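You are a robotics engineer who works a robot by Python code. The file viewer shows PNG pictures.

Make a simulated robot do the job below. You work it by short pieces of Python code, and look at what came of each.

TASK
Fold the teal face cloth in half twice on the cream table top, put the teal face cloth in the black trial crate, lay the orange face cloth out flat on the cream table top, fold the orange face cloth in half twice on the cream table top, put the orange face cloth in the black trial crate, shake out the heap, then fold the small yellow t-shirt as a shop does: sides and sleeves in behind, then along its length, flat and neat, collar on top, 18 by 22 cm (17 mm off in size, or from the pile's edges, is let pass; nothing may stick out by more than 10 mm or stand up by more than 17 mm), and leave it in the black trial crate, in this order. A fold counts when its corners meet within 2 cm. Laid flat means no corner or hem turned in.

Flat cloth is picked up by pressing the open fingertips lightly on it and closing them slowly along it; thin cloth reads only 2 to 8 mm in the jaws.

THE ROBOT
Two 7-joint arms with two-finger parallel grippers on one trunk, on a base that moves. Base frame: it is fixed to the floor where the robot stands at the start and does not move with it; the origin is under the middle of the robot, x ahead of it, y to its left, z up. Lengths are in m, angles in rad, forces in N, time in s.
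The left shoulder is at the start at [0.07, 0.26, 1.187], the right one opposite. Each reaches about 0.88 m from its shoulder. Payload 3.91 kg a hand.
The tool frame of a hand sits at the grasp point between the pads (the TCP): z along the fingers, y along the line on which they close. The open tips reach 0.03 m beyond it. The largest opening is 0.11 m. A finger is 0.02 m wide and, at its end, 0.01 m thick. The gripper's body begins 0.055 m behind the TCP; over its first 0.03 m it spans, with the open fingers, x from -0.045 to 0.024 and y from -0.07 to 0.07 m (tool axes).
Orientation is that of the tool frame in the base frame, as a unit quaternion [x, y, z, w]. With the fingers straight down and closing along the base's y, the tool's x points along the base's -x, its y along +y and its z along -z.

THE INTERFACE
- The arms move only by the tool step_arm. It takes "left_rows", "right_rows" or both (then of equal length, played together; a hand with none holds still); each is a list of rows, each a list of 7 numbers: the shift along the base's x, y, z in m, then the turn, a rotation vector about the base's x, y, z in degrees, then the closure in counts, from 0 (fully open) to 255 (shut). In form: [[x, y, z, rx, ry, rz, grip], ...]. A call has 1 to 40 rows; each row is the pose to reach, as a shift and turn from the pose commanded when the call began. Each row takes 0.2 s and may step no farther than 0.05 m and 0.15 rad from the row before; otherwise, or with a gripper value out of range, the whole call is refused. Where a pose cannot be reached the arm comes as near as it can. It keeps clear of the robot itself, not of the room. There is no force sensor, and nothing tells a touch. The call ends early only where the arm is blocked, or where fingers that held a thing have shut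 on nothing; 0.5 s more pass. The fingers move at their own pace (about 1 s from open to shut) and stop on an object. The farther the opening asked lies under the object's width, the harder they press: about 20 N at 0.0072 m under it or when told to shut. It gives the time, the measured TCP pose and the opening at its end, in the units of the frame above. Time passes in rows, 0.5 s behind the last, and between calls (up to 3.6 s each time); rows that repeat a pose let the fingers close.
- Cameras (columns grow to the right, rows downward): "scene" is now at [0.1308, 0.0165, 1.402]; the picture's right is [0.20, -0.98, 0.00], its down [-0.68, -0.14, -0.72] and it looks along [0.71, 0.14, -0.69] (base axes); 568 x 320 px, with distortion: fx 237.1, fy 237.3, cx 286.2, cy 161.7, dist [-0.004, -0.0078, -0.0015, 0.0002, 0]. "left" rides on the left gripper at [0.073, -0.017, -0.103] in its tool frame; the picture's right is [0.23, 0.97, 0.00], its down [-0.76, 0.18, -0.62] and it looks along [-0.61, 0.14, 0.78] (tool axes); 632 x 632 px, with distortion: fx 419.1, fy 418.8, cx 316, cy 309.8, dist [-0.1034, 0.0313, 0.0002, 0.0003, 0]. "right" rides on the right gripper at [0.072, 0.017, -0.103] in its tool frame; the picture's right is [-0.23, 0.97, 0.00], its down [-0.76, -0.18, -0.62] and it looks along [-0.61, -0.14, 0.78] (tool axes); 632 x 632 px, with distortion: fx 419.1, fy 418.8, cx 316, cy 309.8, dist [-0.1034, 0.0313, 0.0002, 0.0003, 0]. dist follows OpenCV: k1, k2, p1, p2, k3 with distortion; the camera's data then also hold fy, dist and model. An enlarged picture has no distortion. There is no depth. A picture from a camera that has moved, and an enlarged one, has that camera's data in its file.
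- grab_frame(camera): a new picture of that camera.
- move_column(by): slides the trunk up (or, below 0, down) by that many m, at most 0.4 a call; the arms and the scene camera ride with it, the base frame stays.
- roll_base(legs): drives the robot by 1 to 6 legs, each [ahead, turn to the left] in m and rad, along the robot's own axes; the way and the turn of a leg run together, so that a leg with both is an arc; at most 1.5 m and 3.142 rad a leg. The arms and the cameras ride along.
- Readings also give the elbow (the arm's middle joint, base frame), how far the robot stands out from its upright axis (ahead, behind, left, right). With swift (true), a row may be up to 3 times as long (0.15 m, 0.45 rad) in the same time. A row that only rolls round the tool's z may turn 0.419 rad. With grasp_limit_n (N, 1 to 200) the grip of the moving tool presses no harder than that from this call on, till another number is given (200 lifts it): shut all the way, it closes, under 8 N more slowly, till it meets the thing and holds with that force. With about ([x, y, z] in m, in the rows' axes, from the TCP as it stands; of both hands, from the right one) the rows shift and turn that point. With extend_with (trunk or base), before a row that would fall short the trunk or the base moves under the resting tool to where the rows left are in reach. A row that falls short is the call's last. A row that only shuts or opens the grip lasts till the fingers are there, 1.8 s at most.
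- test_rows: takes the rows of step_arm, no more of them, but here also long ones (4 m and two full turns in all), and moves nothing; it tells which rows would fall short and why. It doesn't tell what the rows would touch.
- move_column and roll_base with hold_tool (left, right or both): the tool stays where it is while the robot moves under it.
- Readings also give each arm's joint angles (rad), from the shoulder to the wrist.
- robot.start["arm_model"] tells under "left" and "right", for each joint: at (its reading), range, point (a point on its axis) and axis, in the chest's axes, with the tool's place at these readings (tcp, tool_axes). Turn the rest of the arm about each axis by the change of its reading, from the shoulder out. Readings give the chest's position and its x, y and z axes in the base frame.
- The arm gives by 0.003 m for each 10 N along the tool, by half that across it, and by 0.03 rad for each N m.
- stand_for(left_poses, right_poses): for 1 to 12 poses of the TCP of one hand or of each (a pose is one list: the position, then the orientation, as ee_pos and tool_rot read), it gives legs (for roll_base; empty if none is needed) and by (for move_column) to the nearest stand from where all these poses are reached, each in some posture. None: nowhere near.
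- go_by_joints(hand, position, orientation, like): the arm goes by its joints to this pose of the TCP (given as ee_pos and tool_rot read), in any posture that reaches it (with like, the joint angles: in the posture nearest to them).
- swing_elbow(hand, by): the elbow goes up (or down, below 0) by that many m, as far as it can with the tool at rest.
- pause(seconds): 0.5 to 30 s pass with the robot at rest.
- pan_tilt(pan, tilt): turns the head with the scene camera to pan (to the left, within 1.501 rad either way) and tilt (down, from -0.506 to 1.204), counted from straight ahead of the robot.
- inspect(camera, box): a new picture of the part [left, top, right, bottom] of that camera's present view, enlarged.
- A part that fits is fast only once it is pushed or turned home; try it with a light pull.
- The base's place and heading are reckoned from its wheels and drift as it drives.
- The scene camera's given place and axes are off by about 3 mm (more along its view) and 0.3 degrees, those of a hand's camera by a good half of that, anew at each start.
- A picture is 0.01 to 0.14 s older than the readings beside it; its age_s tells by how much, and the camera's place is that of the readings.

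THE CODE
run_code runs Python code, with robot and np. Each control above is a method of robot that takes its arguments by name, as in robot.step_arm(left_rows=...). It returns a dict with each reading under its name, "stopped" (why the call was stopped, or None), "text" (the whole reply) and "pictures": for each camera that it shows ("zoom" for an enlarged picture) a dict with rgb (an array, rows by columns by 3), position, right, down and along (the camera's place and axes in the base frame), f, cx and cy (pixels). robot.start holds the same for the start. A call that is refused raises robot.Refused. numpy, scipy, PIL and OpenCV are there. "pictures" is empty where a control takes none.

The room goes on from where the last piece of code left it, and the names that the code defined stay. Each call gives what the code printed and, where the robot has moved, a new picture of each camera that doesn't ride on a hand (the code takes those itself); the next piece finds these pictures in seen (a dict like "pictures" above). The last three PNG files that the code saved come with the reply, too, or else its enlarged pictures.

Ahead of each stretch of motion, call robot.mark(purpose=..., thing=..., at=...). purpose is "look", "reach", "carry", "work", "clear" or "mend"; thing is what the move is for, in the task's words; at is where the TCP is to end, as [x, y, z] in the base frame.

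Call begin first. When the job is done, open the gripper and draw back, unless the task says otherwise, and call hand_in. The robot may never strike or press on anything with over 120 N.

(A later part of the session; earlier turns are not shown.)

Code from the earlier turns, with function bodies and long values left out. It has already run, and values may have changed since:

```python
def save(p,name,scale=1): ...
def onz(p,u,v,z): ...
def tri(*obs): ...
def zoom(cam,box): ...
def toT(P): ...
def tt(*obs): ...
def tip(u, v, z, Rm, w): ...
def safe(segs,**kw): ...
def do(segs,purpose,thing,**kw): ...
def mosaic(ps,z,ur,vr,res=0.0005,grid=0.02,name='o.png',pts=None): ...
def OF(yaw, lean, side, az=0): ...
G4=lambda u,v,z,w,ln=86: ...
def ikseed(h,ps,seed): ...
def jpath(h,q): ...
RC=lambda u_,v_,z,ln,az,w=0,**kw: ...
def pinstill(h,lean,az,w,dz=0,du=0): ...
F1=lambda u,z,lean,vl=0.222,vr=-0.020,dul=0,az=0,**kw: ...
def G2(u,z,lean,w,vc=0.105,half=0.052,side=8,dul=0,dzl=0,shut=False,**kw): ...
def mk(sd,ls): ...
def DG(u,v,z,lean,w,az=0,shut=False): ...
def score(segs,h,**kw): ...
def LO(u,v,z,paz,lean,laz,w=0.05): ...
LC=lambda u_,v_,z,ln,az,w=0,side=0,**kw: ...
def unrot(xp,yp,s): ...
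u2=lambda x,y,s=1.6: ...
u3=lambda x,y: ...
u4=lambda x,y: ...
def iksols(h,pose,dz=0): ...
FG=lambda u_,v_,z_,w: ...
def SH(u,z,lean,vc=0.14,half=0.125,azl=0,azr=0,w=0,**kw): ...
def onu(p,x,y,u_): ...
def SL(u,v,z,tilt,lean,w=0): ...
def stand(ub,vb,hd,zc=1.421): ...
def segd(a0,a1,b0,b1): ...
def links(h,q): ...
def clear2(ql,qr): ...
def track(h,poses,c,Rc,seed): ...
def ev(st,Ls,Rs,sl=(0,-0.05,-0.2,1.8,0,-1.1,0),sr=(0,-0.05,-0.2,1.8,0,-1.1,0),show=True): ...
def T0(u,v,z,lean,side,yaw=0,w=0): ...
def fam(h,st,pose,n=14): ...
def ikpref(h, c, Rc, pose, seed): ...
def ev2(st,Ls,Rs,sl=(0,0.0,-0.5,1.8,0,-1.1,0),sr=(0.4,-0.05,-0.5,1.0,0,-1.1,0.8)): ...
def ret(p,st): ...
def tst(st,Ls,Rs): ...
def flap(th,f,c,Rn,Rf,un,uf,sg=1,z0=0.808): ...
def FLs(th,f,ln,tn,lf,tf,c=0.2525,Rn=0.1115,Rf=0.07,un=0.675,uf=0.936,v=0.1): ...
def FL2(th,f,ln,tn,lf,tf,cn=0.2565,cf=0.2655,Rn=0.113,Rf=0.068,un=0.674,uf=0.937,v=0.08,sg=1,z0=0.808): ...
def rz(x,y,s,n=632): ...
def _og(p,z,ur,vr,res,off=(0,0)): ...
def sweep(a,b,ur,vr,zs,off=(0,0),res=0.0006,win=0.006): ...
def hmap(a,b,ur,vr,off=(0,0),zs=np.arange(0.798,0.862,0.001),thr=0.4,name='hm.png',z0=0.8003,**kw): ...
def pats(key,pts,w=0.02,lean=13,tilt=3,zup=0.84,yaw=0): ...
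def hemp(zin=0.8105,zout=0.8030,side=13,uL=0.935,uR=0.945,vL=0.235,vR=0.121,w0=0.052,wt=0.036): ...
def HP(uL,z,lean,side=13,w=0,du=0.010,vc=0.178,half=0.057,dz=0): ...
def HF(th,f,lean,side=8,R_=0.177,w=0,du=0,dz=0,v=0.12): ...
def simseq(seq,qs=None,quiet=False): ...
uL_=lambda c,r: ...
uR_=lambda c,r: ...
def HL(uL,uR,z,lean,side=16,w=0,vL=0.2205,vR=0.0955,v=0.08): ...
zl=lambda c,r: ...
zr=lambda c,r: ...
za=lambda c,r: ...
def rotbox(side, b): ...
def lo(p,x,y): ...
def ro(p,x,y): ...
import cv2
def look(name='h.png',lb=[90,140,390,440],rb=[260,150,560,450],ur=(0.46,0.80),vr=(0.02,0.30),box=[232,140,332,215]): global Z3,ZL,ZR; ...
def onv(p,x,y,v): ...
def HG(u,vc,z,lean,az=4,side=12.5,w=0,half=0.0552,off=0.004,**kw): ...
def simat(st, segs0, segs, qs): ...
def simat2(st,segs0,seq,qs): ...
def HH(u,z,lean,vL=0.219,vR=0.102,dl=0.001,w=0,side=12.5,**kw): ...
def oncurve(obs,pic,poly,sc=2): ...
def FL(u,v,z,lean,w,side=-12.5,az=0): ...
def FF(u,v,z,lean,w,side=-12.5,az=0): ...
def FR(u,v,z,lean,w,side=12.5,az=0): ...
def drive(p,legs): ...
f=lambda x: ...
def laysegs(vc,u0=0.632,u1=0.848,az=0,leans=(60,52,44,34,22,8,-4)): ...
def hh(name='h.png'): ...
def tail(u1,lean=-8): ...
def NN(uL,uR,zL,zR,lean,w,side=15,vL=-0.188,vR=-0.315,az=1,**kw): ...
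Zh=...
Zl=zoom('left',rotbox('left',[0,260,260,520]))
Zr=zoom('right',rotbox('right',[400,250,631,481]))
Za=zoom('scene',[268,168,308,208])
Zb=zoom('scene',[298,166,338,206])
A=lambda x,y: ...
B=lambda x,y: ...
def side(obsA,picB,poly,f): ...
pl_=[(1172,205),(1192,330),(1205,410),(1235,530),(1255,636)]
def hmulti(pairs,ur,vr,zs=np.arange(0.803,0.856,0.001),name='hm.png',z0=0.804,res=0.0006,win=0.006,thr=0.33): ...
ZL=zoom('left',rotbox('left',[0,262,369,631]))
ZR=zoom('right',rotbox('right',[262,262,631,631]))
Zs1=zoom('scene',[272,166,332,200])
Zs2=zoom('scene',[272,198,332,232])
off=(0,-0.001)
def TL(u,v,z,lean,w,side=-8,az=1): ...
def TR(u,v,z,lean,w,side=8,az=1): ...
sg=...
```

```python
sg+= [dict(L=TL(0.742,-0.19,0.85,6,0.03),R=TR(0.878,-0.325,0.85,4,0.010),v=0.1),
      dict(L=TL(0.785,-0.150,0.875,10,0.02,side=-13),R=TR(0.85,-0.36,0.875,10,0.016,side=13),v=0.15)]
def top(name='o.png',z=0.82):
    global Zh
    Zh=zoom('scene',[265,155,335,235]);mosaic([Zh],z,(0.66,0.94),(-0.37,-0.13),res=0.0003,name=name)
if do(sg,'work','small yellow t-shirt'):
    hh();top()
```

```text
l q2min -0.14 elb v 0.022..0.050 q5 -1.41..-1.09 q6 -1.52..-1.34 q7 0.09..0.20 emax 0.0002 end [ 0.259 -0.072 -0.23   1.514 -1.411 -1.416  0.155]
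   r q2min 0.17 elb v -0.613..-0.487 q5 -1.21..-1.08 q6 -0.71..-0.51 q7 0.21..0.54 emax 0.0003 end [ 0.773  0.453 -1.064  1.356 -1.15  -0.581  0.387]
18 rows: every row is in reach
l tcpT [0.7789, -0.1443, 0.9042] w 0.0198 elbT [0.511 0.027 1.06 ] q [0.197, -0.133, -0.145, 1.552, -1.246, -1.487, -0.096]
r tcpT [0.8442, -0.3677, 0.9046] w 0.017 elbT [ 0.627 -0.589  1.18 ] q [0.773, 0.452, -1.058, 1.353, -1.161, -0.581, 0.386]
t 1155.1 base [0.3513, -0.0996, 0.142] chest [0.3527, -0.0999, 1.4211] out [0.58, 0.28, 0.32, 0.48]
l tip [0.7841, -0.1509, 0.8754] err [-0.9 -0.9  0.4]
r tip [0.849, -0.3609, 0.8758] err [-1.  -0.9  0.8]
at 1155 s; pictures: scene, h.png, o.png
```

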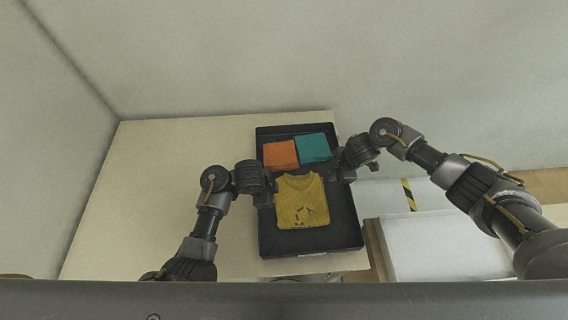

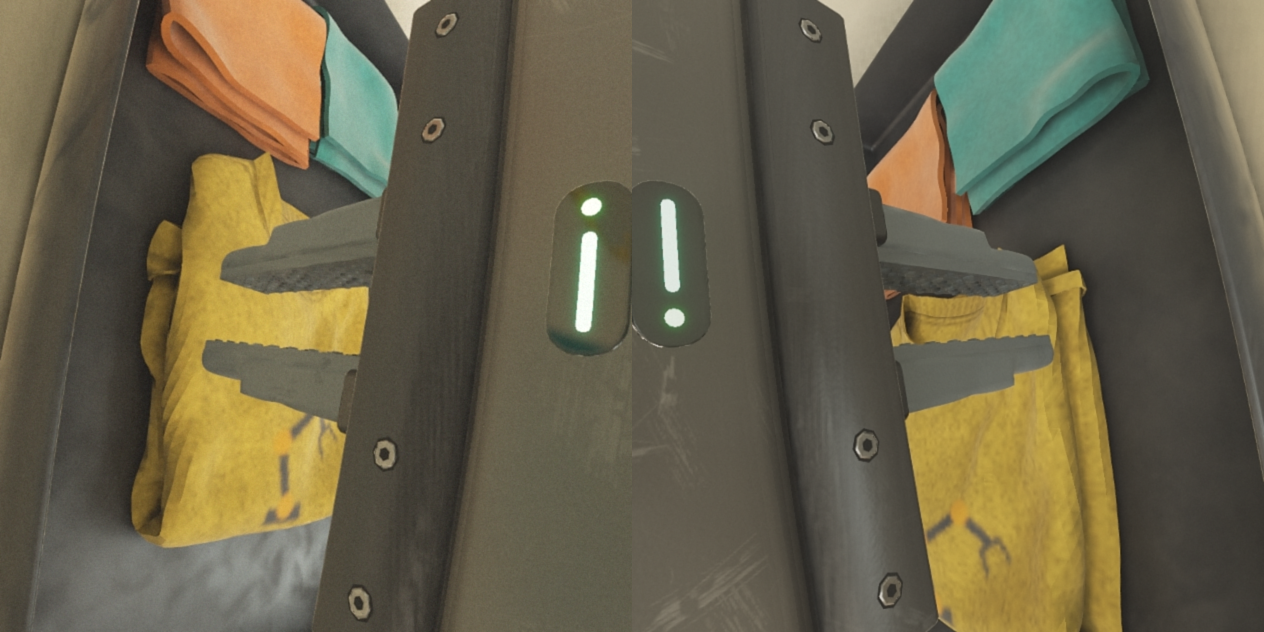

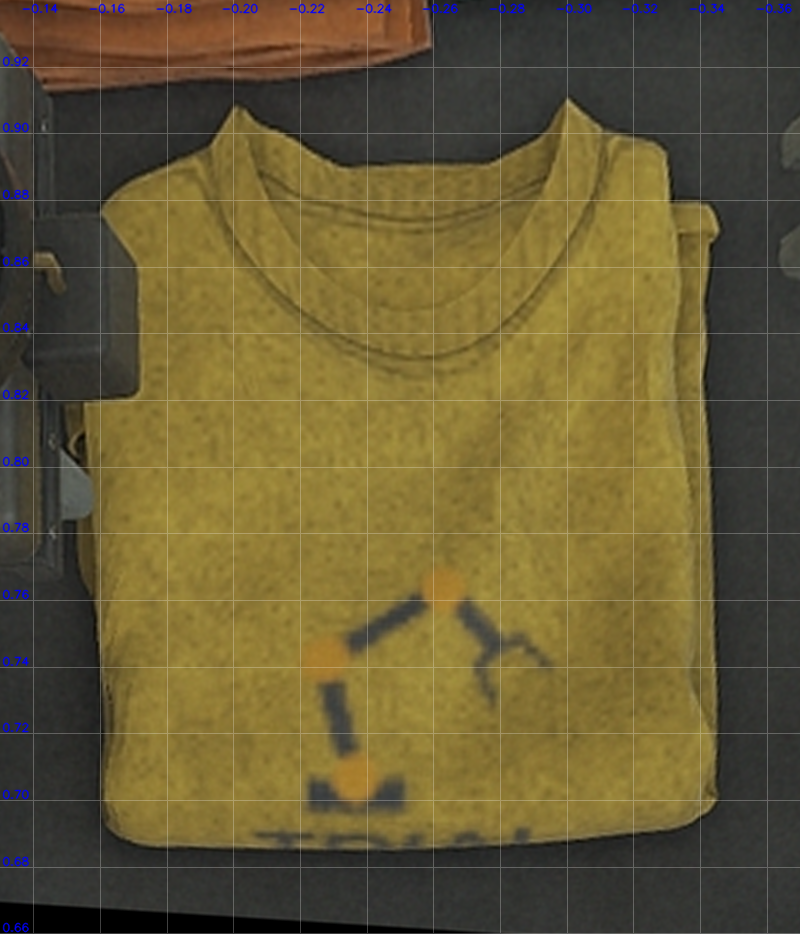

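```python
sg=[dict(L=TL(0.806,-0.132,0.84,5,0.02),R=TR(0.852,-0.365,0.84,4,0.03),v=0.12),
    dict(L=TL(0.806,-0.133,0.811,3,0.02),R=TR(0.852,-0.364,0.811,2,0.03),v=0.08),
    dict(L=TL(0.806,-0.154,0.811,3,0.02),R=TR(0.852,-0.341,0.811,2,0.03),v=0.03),
    dict(L=TL(0.806,-0.142,0.818,3,0.02),R=TR(0.852,-0.353,0.818,2,0.03),v=0.05),
    dict(L=TL(0.79,-0.128,0.885,14,0.04,side=-18),R=TR(0.83,-0.375,0.885,14,0.04,side=18),v=0.15)]
if do(sg,'work','small yellow t-shirt'):
    hh();top()
```

```text
l q2min -0.09 elb v 0.038..0.061 q5 -1.34..-0.94 q6 -1.46..-1.30 q7 -0.15..-0.07 emax 0.0002 end [ 0.169 -0.068 -0.091  1.637 -1.337 -1.347 -0.074]
   r q2min 0.24 elb v -0.630..-0.513 q5 -1.18..-1.05 q6 -0.58..-0.52 q7 0.23..0.36 emax 0.0001 end [ 0.685  0.576 -1.017  1.525 -1.055 -0.537  0.333]
13 rows: every row is in reach
l tcpT [0.7821, -0.1197, 0.9135] w 0.0403 elbT [0.492 0.034 1.054] q [0.141, -0.126, -0.016, 1.648, -1.3, -1.393, -0.195]
r tcpT [0.8229, -0.3852, 0.9137] w 0.04 elbT [ 0.59  -0.631  1.175] q [0.682, 0.578, -1.011, 1.525, -1.061, -0.534, 0.33]
t 1158.2 base [0.3513, -0.0996, 0.142] chest [0.3526, -0.0999, 1.4212] out [0.56, 0.28, 0.32, 0.53]
l tip [0.7892, -0.129, 0.8859] err [-0.8 -1.   0.9]
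r tip [0.8296, -0.3758, 0.886] err [-0.4 -0.8  1. ]
at 1158 s; pictures: scene, h.png, o.png
```

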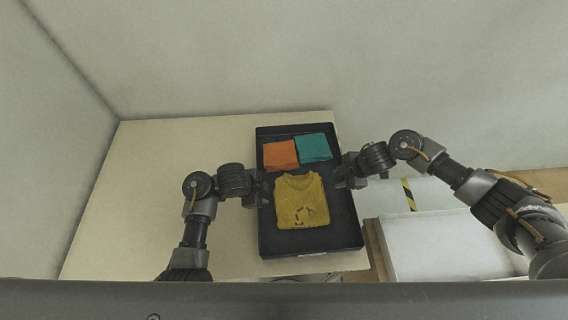

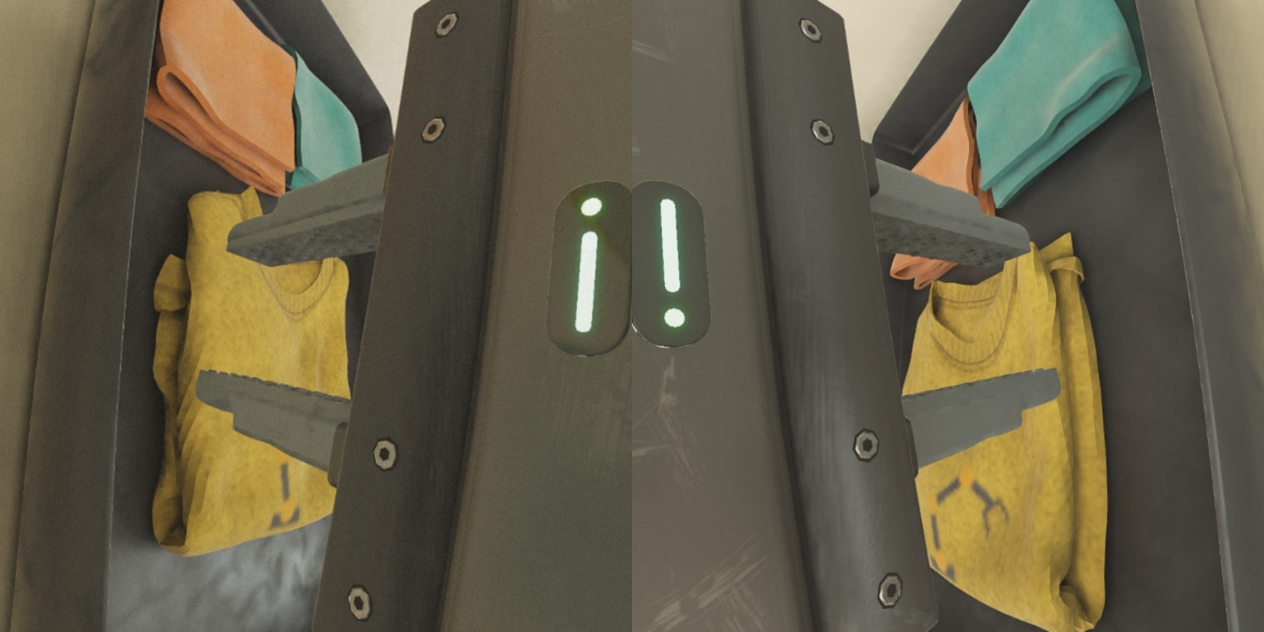

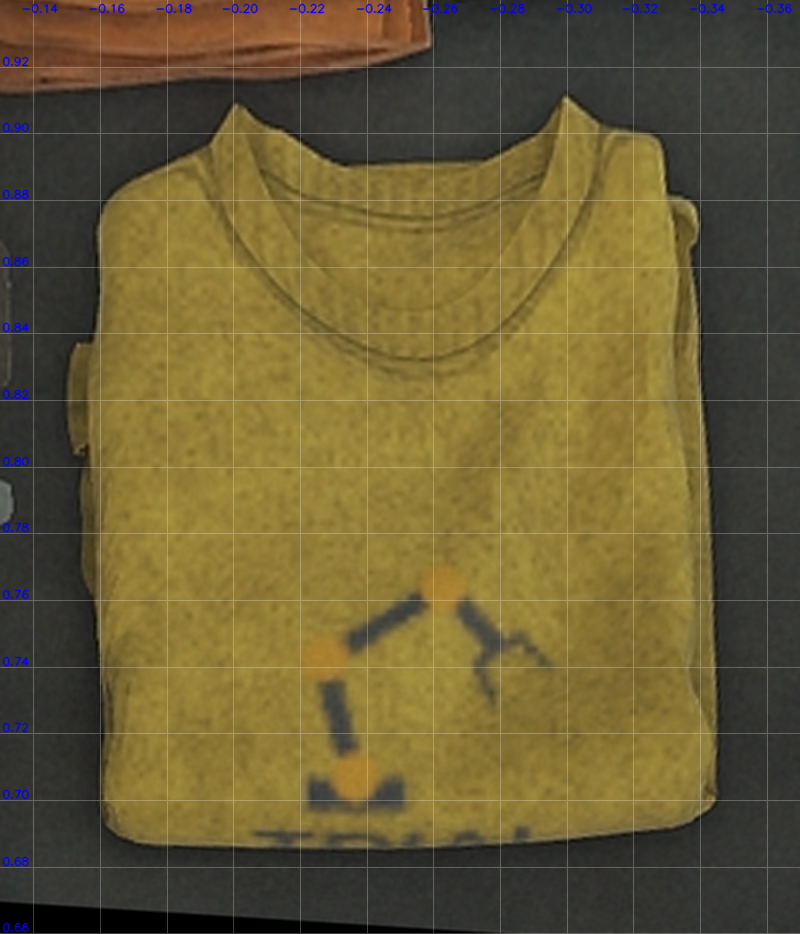

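```python
Zr_old,Zl_old=Zr,Zl
Zr=zoom('right',rotbox('right',[270,200,490,420]));Zl=zoom('left',rotbox('left',[135,170,355,390]))
save(np.hstack([np.rot90(Zl['rgb'],1),np.rot90(Zr['rgb'],-1)]),'h.png')
Za=zoom('scene',[268,168,308,208]);Zb=zoom('scene',[298,166,338,206]);save(np.hstack([Za['rgb'][:,100:468],Zb['rgb'][:,100:468]]),'z.png',2)
ZL=zoom('left',rotbox('left',[60,180,440,560]));ZR=zoom('right',rotbox('right',[180,220,591,631]))
Zs1=zoom('scene',[272,166,332,200]);Zs2=zoom('scene',[272,198,332,232])
Zm,C=hmulti([(ZL,ZR,(0,0)),(ZL,Zs1,off),(ZL,Zs2,off),(ZR,Zs1,off),(ZR,Zs2,off)],(0.67,0.92),(-0.36,-0.14),thr=0.3)
```

```text
at 1158 s; pictures: h.png, z.png, hm.png
```

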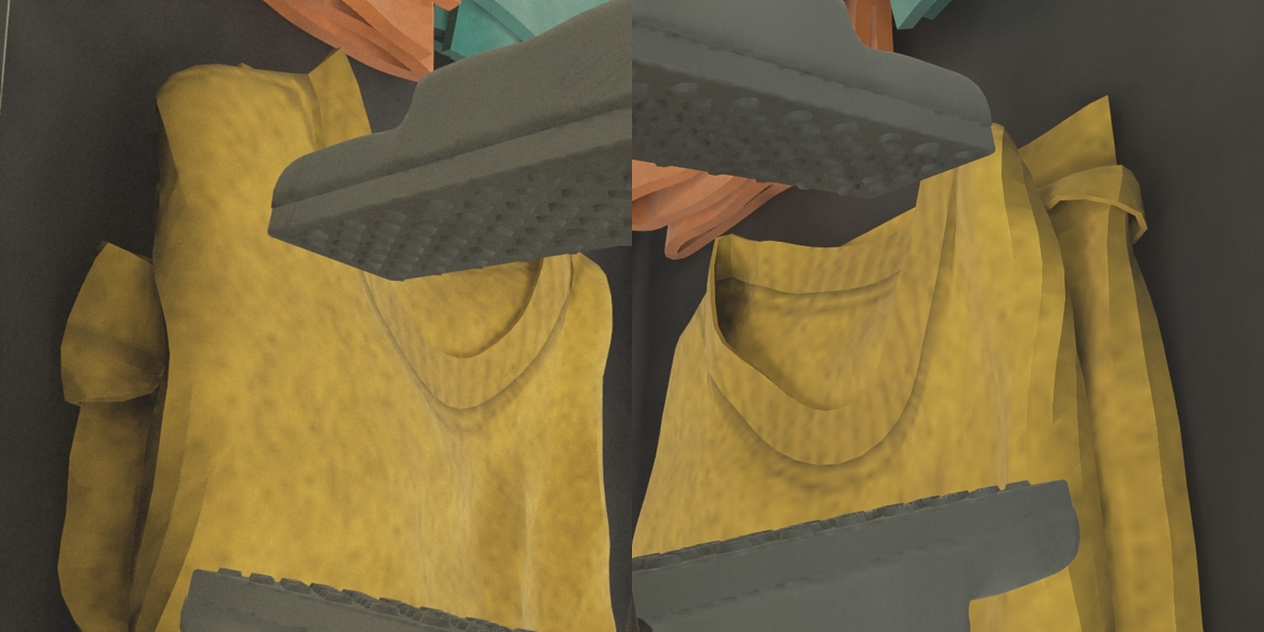

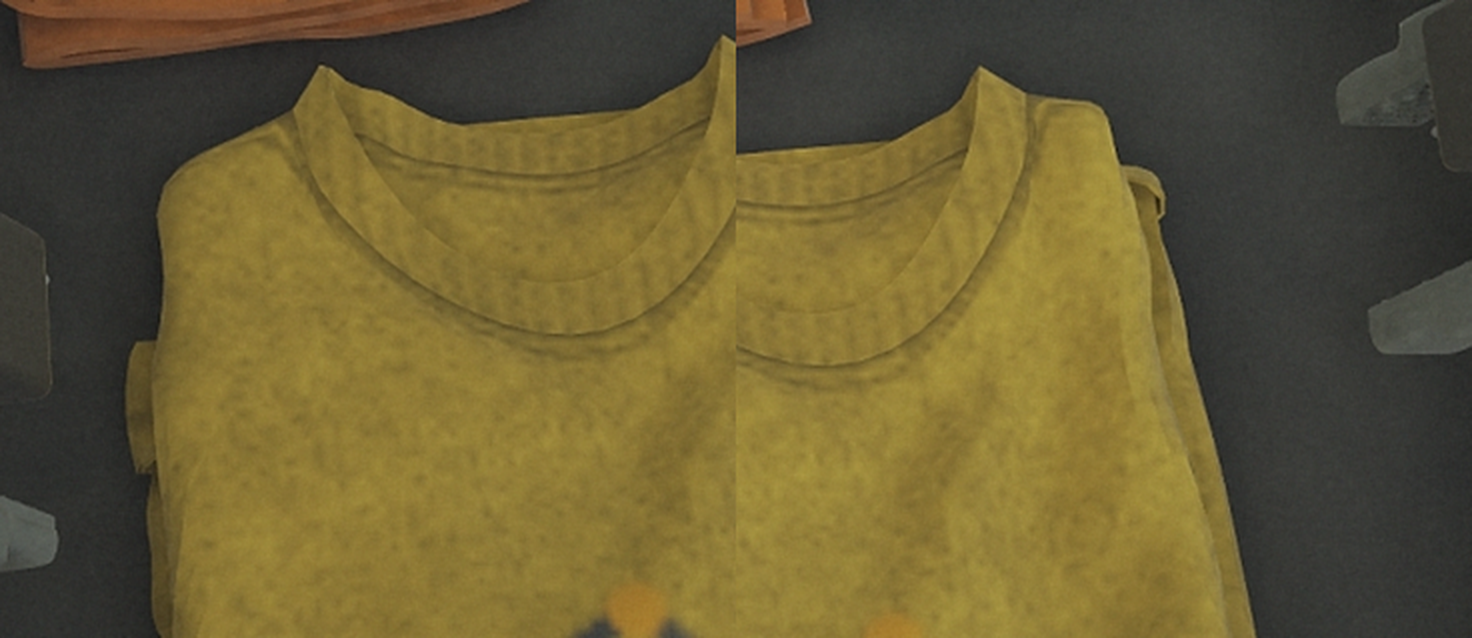

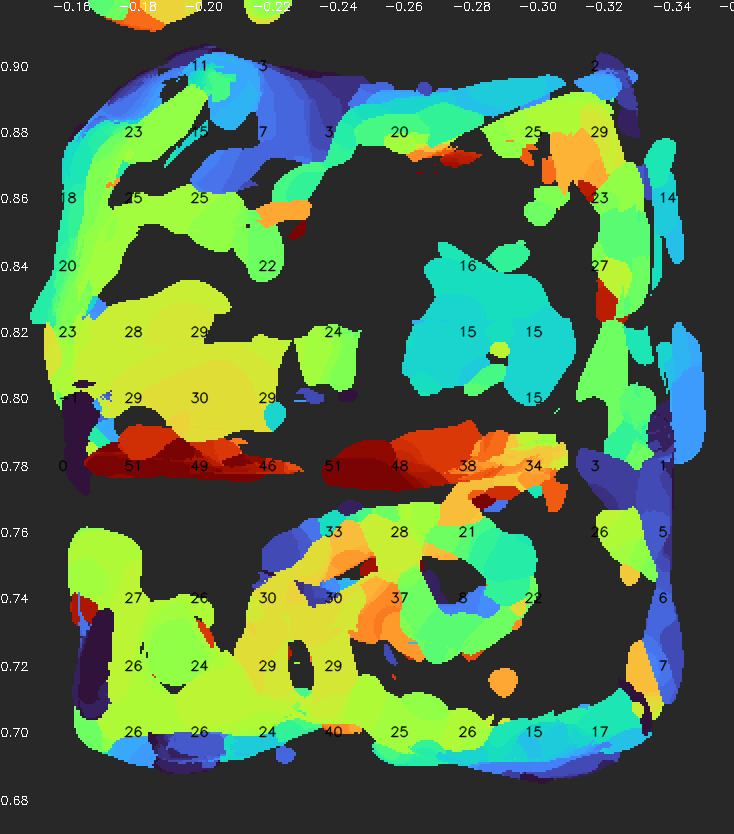

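```python
print('hem corner',tt(ro(Zr_old,403,65),ro(Zr,476,96)),[toT(onz(*ro(Zr,476,96),z)).round(4) for z in (0.806,0.812,0.82)])
print('hem edge R',[toT(onz(*ro(Zr,390,147),z)).round(4) for z in (0.806,0.812)])
print('R shoulder',tt(ro(Zr,368,124),B(1100,104)),'R wrap',tt(ro(Zr,512,212),B(1165,200)))
print('L tip',tt(lo(Zl,340,47),A(322,66)),tt(lo(Zl,340,47),ro(Zr,85,236)),'L base',tt(lo(Zl,308,73),A(293,108)))
print('neck mid',[toT(onz(*A(x,y),0.812)).round(4) for x,y in [(460,124),(560,118),(640,110)]])
print('L shoulder',tt(lo(Zl,160,92),A(163,188)),'hem L',[toT(onz(*lo(Zl,242,64),z)).round(4) for z in (0.808,0.815)])
print('flare',tt(lo(Zl,105,242),A(135,342)),tt(lo(Zl,65,402),A(136,472)))
print('front neck',tt(lo(Zl,463,408),ro(Zr,193,464)))
Zf=zoom('scene',[272,206,336,240]);save(Zf,'z.png',2)
Zl2=zoom('left',rotbox('left',[140,440,340,631]));Zr2=zoom('right',rotbox('right',[290,440,490,631]))
save(np.hstack([np.rot90(Zl2['rgb'],1),np.rot90(Zr2['rgb'],-1)]),'h.png')
```

```text
hem corner (array([ 0.914, -0.319,  0.796]), array([0.001, 0.001])) [array([ 0.906, -0.328,  0.806]), array([ 0.902, -0.334,  0.812]), array([ 0.897, -0.341,  0.82 ])]
hem edge R [array([ 0.904, -0.302,  0.806]), array([ 0.9  , -0.308,  0.812])]
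R shoulder (array([ 0.892, -0.325,  0.834]), array([0.001, 0.001])) R wrap (array([ 0.875, -0.341,  0.812]), array([0., 0.]))
L tip (array([ 0.905, -0.201,  0.827]), array([0.001, 0.001])) (array([ 0.906, -0.199,  0.829]), array([0., 0.])) L base (array([ 0.896, -0.193,  0.824]), array([0.001, 0.001]))
neck mid [array([ 0.894, -0.234,  0.812]), array([ 0.895, -0.259,  0.812]), array([ 0.896, -0.278,  0.812])]
L shoulder (array([ 0.88 , -0.161,  0.813]), array([0.001, 0.001])) hem L [array([ 0.903, -0.189,  0.808]), array([ 0.896, -0.182,  0.815])]
flare (array([ 0.842, -0.153,  0.81 ]), array([0.001, 0.001])) (array([ 0.811, -0.152,  0.804]), array([0., 0.]))
front neck (array([ 0.833, -0.254,  0.826]), array([0.001, 0.001]))
at 1158 s; pictures: z.png, h.png
```

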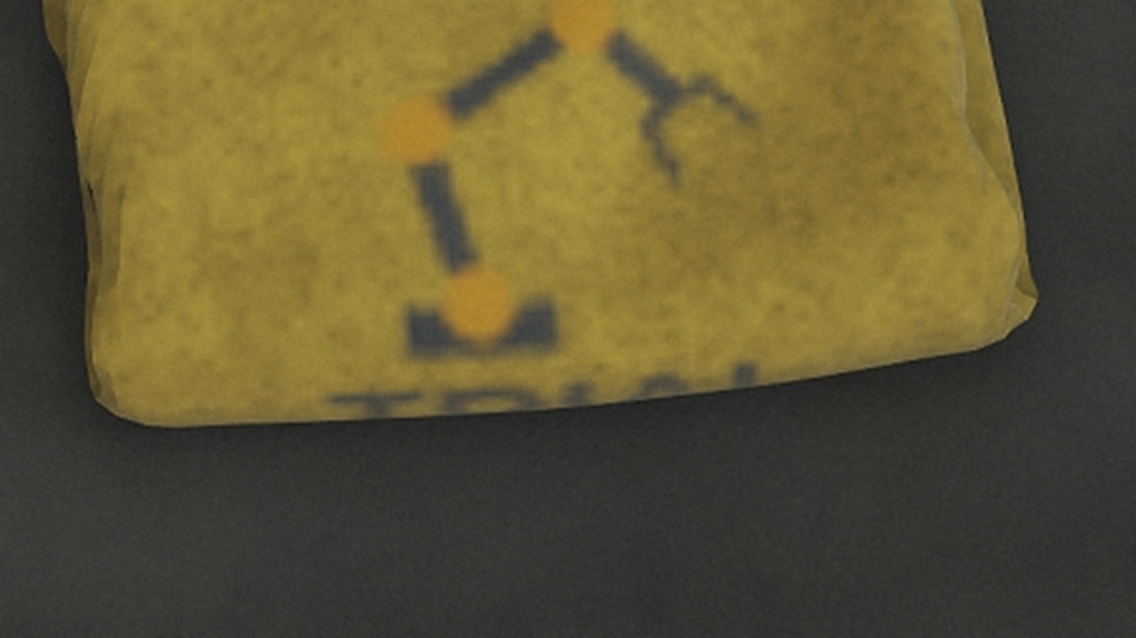

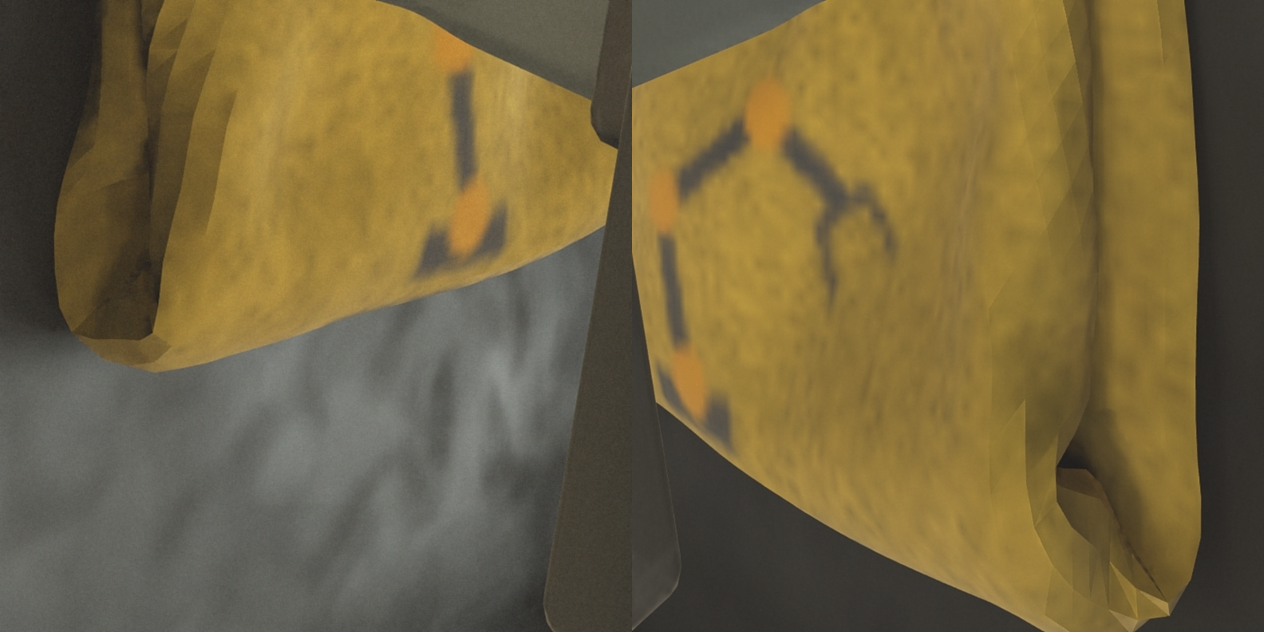

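```python
def two_(l,r,**kw): return dict(L=TL(*l),R=TR(*r),**kw)
sg=[two_((0.738,-0.217,0.855,7,0.024,-12),(0.729,-0.324,0.855,7,0.018,12),v=0.17),
    two_((0.738,-0.217,0.819,4,0.024,-12),(0.729,-0.324,0.819,4,0.018,12),v=0.09),
    two_((0.738,-0.217,0.847,6,0.024,-12),(0.729,-0.324,0.847,6,0.018,12),v=0.14),
    two_((0.802,-0.197,0.848,6,0.018,-9),(0.877,-0.314,0.848,5,0.006,8),v=0.2),
    two_((0.802,-0.197,0.819,3,0.018,-9),(0.878,-0.316,0.815,3,0.006,8),v=0.09),
    two_((0.802,-0.197,0.848,6,0.018,-9),(0.879,-0.317,0.848,4,0.006,8),v=0.14)]
tk=[two_((0.820,-0.134,0.845,4,0.004,-8),(0.925,-0.327,0.845,3,0.004,2),v=0.15),
    two_((0.820,-0.134,0.809,2,0.004,-8),(0.925,-0.327,0.8075,1,0.004,2),v=0.08),
    two_((0.820,-0.161,0.809,2,0.004,-8),(0.906,-0.324,0.8075,1,0.004,2),v=0.03),
    two_((0.820,-0.143,0.816,2,0.004,-8),(0.916,-0.327,0.816,1,0.004,2),v=0.05)]
print(safe(sg+tk))
```

```text
l q2min -0.11 elb v 0.023..0.054 q5 -1.19..-0.87 q6 -1.46..-1.29 q7 -0.22..-0.07 emax 0.0002 end [ 0.392 -0.051 -0.332  1.132 -0.956 -1.332 -0.214]
   r q2min -0.13 elb v -0.624..-0.378 q5 -1.23..-0.63 q6 -0.86..-0.46 q7 -0.70..0.66 emax 0.0003 end [ 0.984 -0.112 -0.878  0.088 -0.874 -0.637 -0.353]
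28 rows: every row is in reach
True
at 1158 s; pictures: scene
```

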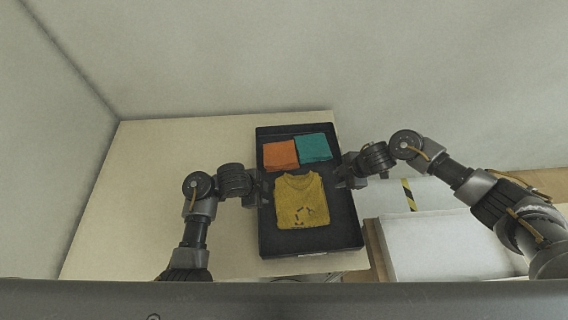

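```python
sg.append(two_((0.815,-0.134,0.868,6,0.01,-14),(0.915,-0.335,0.868,8,0.006,6),v=0.15))
if do(sg,'work','small yellow t-shirt'):
    hh();top()
```

```text
l q2min -0.16 elb v 0.018..0.035 q5 -1.27..-0.87 q6 -1.49..-1.31 q7 -0.20..-0.07 emax 0.0002 end [ 0.29  -0.16   0.006  1.385 -1.27  -1.49  -0.201]
   r q2min 0.15 elb v -0.624..-0.478 q5 -1.23..-1.07 q6 -0.77..-0.51 q7 0.19..0.66 emax 0.0002 end [ 0.931  0.211 -1.136  0.902 -1.134 -0.587  0.269]
18 rows: every row is in reach
l tcpT [0.8113, -0.1273, 0.8973] w 0.0102 elbT [0.546 0.019 1.073] q [0.297, -0.157, 0.002, 1.379, -1.306, -1.489, -0.157]
r tcpT [0.9104, -0.3384, 0.8978] w 0.0056 elbT [ 0.685 -0.502  1.207] q [0.93, 0.209, -1.129, 0.899, -1.143, -0.59, 0.269]
t 1162.7 base [0.3513, -0.0996, 0.142] chest [0.353, -0.0994, 1.4213] out [0.65, 0.28, 0.32, 0.39]
l tip [0.8144, -0.1344, 0.8683] err [-0.6 -0.4  0.3]
r tip [0.9143, -0.3352, 0.8682] err [-0.7 -0.2  0.2]
at 1163 s; pictures: scene, h.png, o.png
```

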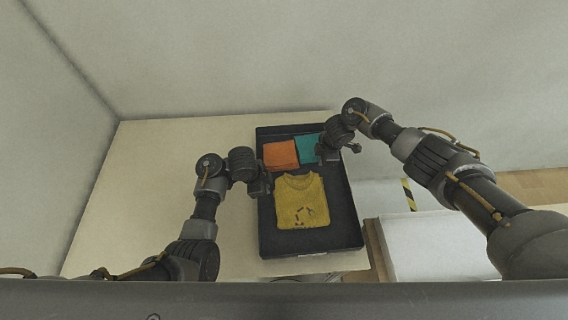

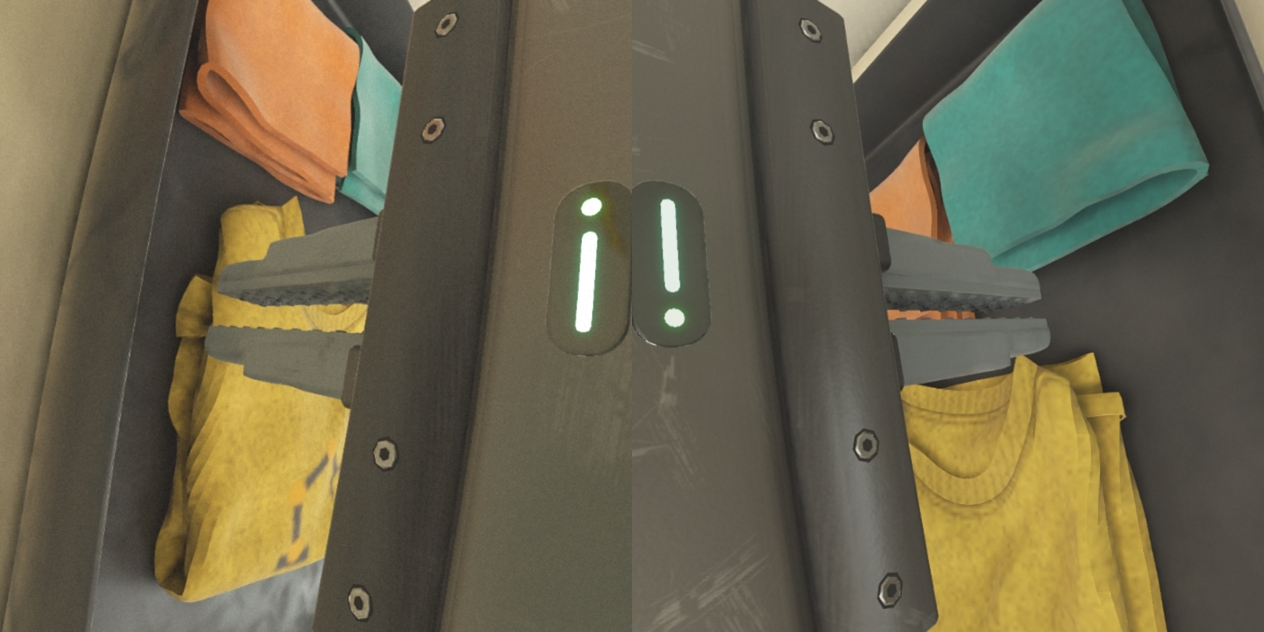

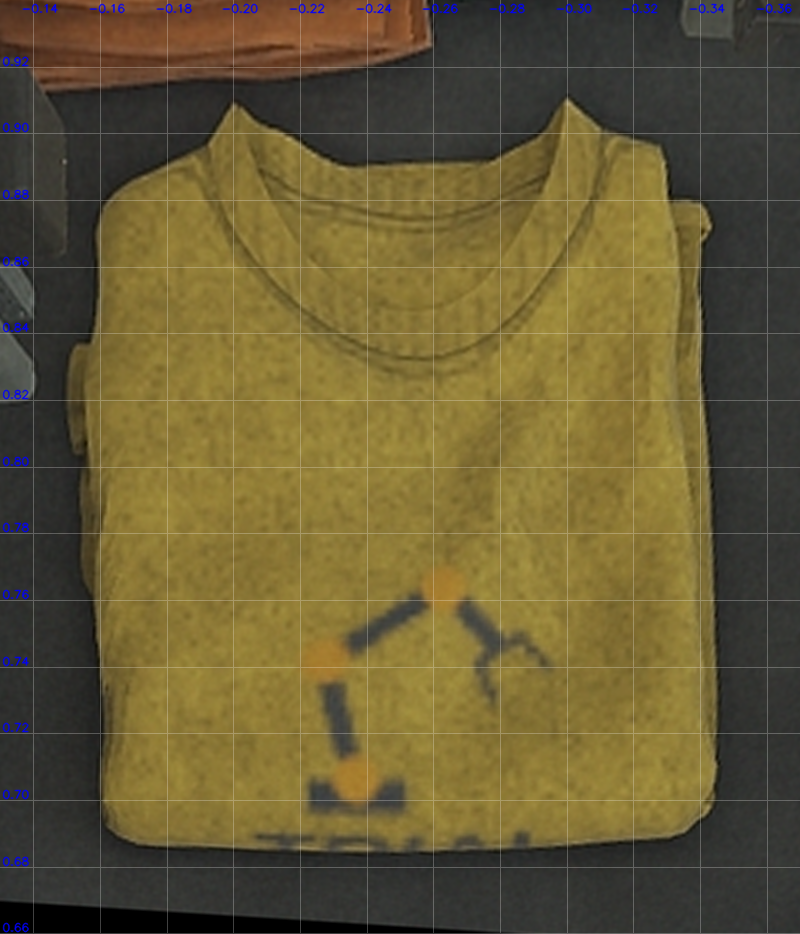

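```python
tk=[two_((0.820,-0.136,0.809,2,0.004,-13),(0.926,-0.328,0.8085,6,0.004,2),v=0.1),
    dict(R=TR(0.908,-0.324,0.8085,6,0.004,2),v=0.03),
    dict(R=TR(0.918,-0.345,0.813,5,0.006,4),v=0.1),
    dict(R=TR(0.905,-0.366,0.815,4,0.010,6),v=0.12),
    dict(R=TR(0.865,-0.364,0.8095,3,0.014,9),v=0.12),
    two_((0.820,-0.156,0.809,2,0.004,-13),(0.865,-0.336,0.8095,3,0.014,9),v=0.03),
    two_((0.820,-0.141,0.816,2,0.004,-13),(0.865,-0.352,0.817,3,0.014,9),v=0.05),
    two_((0.79,-0.140,0.90,14,0.04,-17),(0.86,-0.365,0.90,14,0.04,15),v=0.15)]
if do(tk,'work','small yellow t-shirt'):
    hh();top()
```

```text
l q2min -0.19 elb v 0.009..0.058 q5 -1.42..-0.93 q6 -1.48..-1.23 q7 -0.26..-0.12 emax 0.0002 end [ 0.167 -0.194  0.027  1.653 -1.417 -1.484 -0.121]
   r q2min -0.04 elb v -0.607..-0.408 q5 -1.13..-0.92 q6 -0.58..-0.45 q7 -0.04..0.38 emax 0.0003 end [ 0.768  0.505 -1.03   1.448 -1.125 -0.577  0.378]
25 rows: every row is in reach
l tcpT [0.7819, -0.1323, 0.9284] w 0.0403 elbT [0.658 0.181 1.148] q [0.688, 0.367, -1.141, 1.702, -1.161, -0.866, 0.836]
r tcpT [0.852, -0.3734, 0.9288] w 0.04 elbT [ 0.622 -0.609  1.188] q [0.782, 0.51, -1.056, 1.452, -1.126, -0.567, 0.401]
t 1170.2 base [0.3513, -0.0996, 0.142] chest [0.3527, -0.0997, 1.421] out [0.58, 0.28, 0.44, 0.5]
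l tip [0.789, -0.1409, 0.9006] err [-1.  -0.9  0.6]
r tip [0.8587, -0.3657, 0.9006] err [-1.3 -0.7  0.6]
at 1170 s; pictures: scene, h.png, o.png
```

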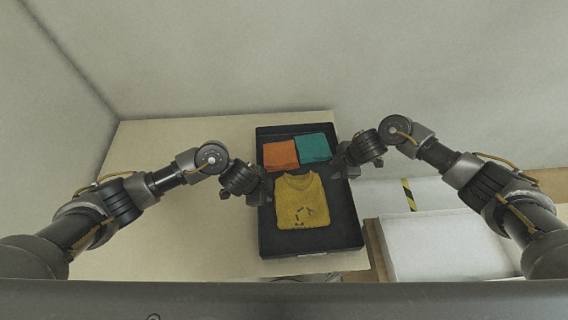

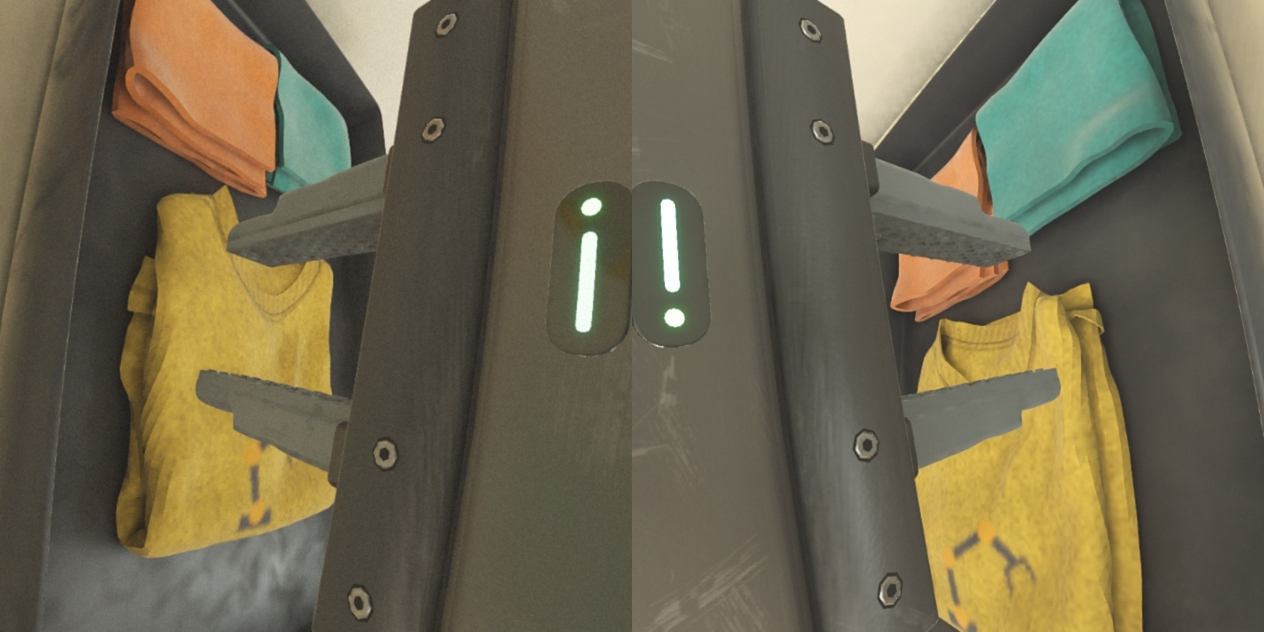

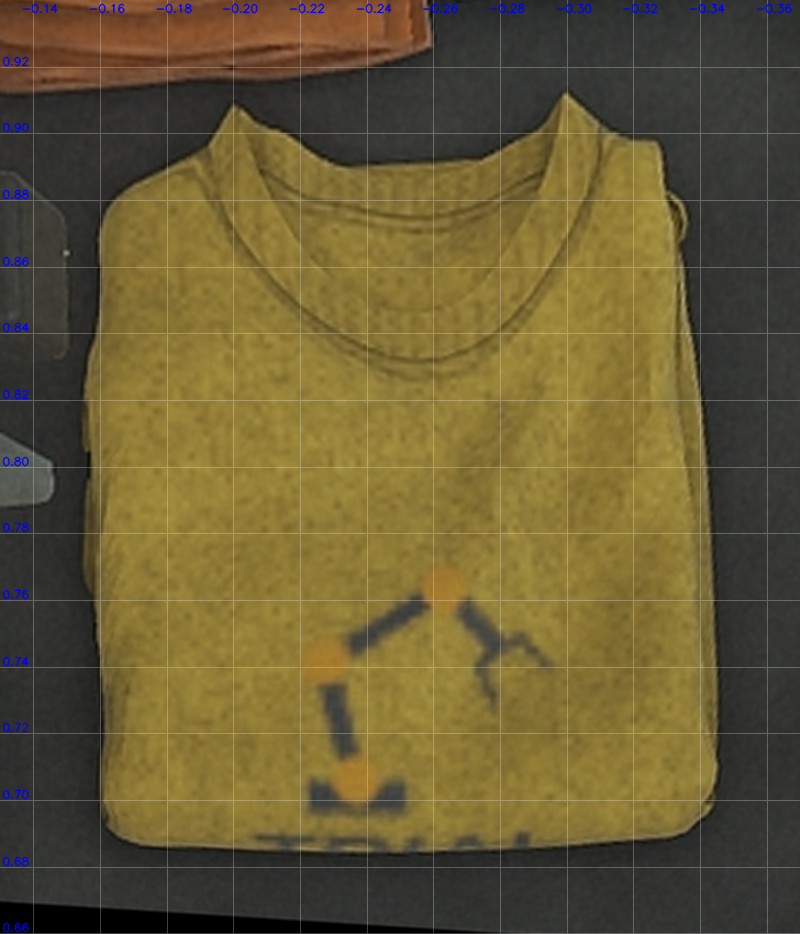

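```python
Zr=zoom('right',rotbox('right',[290,240,500,450]));Zl=zoom('left',rotbox('left',[120,170,350,400]))
save(np.hstack([np.rot90(Zl['rgb'],1),np.rot90(Zr['rgb'],-1)]),'h.png')
Za=zoom('scene',[268,168,308,208]);Zb=zoom('scene',[298,166,338,206]);save(np.hstack([Za['rgb'][:,100:468],Zb['rgb'][:,100:468]]),'z.png',2)
ZL=zoom('left',rotbox('left',[40,180,420,560]));ZR=zoom('right',rotbox('right',[220,260,591,631]))
Zs1=zoom('scene',[272,166,332,200]);Zs2=zoom('scene',[272,198,332,232])
Zm,C=hmulti([(ZL,ZR,(0,0)),(ZL,Zs1,off),(ZL,Zs2,off),(ZR,Zs1,off),(ZR,Zs2,off)],(0.67,0.92),(-0.36,-0.14),thr=0.28,zs=np.arange(0.808,0.850,0.001))
```

```text
at 1170 s; pictures: h.png, z.png, hm.png
```

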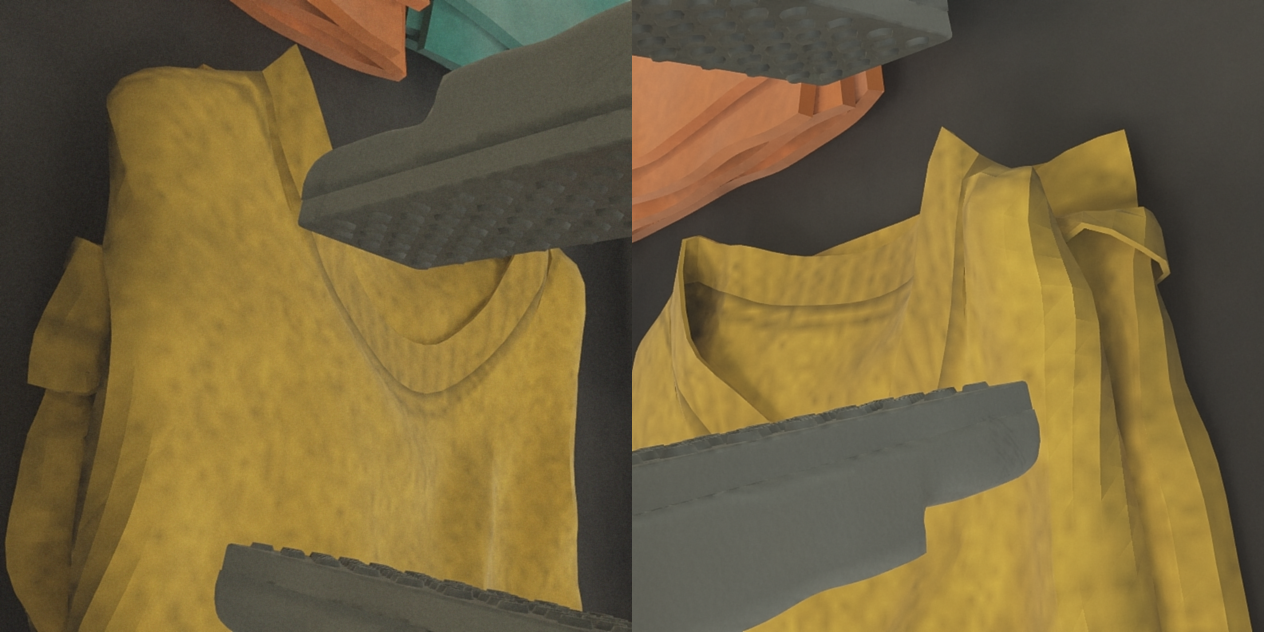

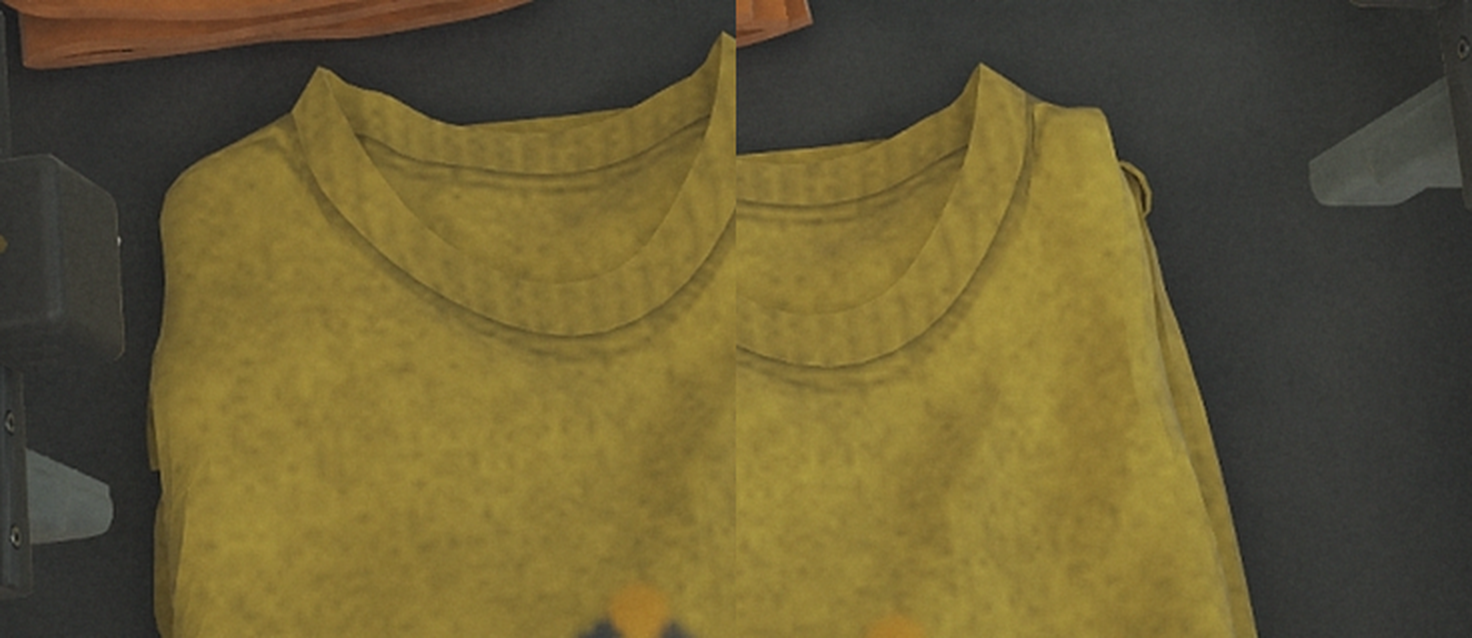

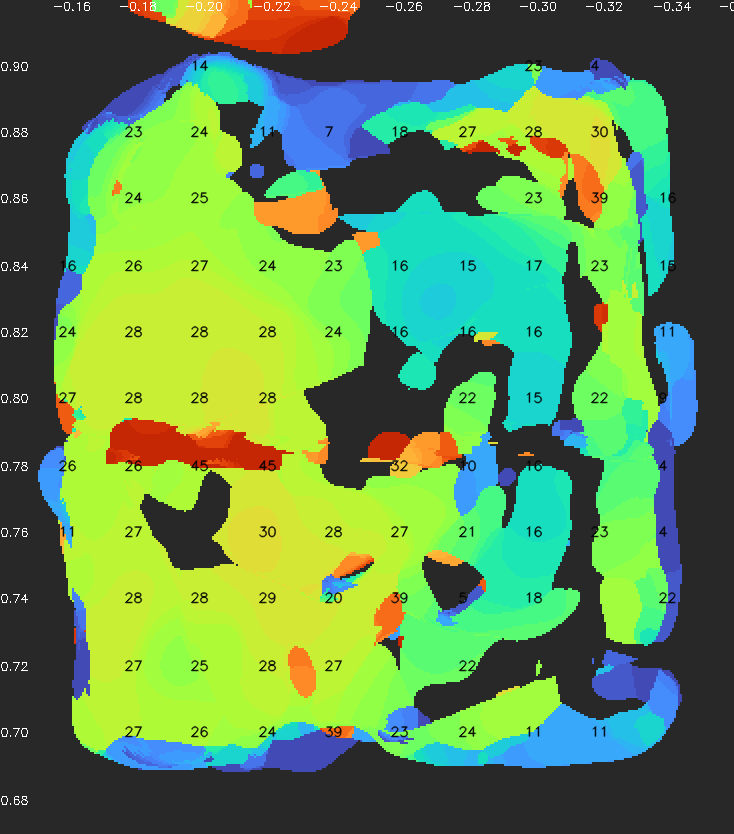

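```python
print('hem corner',[toT(onz(*ro(Zr,492,130),z)).round(4) for z in (0.805,0.810,0.815)])
print('hem edge',[[toT(onz(*ro(Zr,x,y),z)).round(4).tolist() for z in (0.805,0.812)] for x,y in [(410,163),(285,215),(185,253)]])
print('R shoulder',tt(ro(Zr,398,166),B(1103,110)),'R tip',tt(ro(Zr,310,127),B(981,63)),'L tip',tt(lo(Zl,296,44),A(319,66)))
print('R base',tt(ro(Zr,348,155),B(1036,103)),'wrap',tt(ro(Zr,536,270),B(1151,205)))
print('hem mid',oncurve(ro(Zr,250,228),Zb,[((x-736)+200,y) for x,y in [(740,153),(810,147),(885,140)]]))
print('cam',toT(np.array(Zr['position'])).round(3),toT(np.array(Zb['position'])).round(3))
```

```text
hem corner [array([ 0.906, -0.325,  0.805]), array([ 0.904, -0.329,  0.81 ]), array([ 0.901, -0.333,  0.815])]
hem edge [[[0.9043, -0.3039, 0.805], [0.9013, -0.3098, 0.812]], [[0.9013, -0.2654, 0.805], [0.8984, -0.2726, 0.812]], [[0.8993, -0.2278, 0.805], [0.8965, -0.2363, 0.812]]]
R shoulder (array([ 0.891, -0.326,  0.833]), array([0.001, 0.001])) R tip (array([ 0.908, -0.299,  0.829]), array([0.001, 0.001])) L tip (array([ 0.905, -0.2  ,  0.827]), array([0.001, 0.001]))
R base (array([ 0.897, -0.31 ,  0.83 ]), array([0.002, 0.002])) wrap (array([ 0.874, -0.338,  0.812]), array([0., 0.]))
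hem mid (array([ 0.905, -0.241,  0.794]), 0.0002)
cam [ 0.819 -0.471  1.004] [ 0.445 -0.176  1.618]
at 1170 s; pictures: none, as the robot has not moved
```

```python
tk=[dict(R=TR(0.907,-0.352,0.84,6,0.0,6),v=0.15),
    dict(R=TR(0.908,-0.349,0.8072,4,0.0,5),v=0.08),
    dict(R=TR(0.904,-0.319,0.8072,4,0.0,5),v=0.035),
    dict(R=TR(0.912,-0.338,0.820,4,0.0,5),v=0.06),
    dict(R=TR(0.875,-0.36,0.90,12,0.04,13),v=0.15)]
if do(tk,'work','small yellow t-shirt'):
    top()
    Zr=zoom('right',rotbox('right',[290,260,500,470]));save(np.rot90(Zr['rgb'],-1),'h.png')
    Zb=zoom('scene',[298,166,338,206]);save(Zb,'z.png',2)
```

```text
r q2min 0.04 elb v -0.588..-0.436 q5 -1.16..-0.99 q6 -0.57..-0.43 q7 0.05..0.40 emax 0.0003 end [ 0.834  0.448 -1.071  1.346 -1.164 -0.565  0.401]
18 rows: every row is in reach
l tcpT [0.782, -0.1323, 0.9282] w 0.0403 elbT [0.658 0.181 1.148] q [0.688, 0.367, -1.141, 1.702, -1.161, -0.866, 0.836]
r tcpT [0.8682, -0.3681, 0.9293] w 0.04 elbT [ 0.639 -0.589  1.193] q [0.824, 0.45, -1.054, 1.356, -1.173, -0.578, 0.4]
t 1174.3 base [0.3513, -0.0996, 0.142] chest [0.353, -0.0996, 1.421] out [0.6, 0.28, 0.44, 0.48]
r tip [0.8743, -0.3613, 0.9007] err [-0.7 -1.3  0.7]
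at 1174 s; pictures: scene, o.png, h.png, z.png
```

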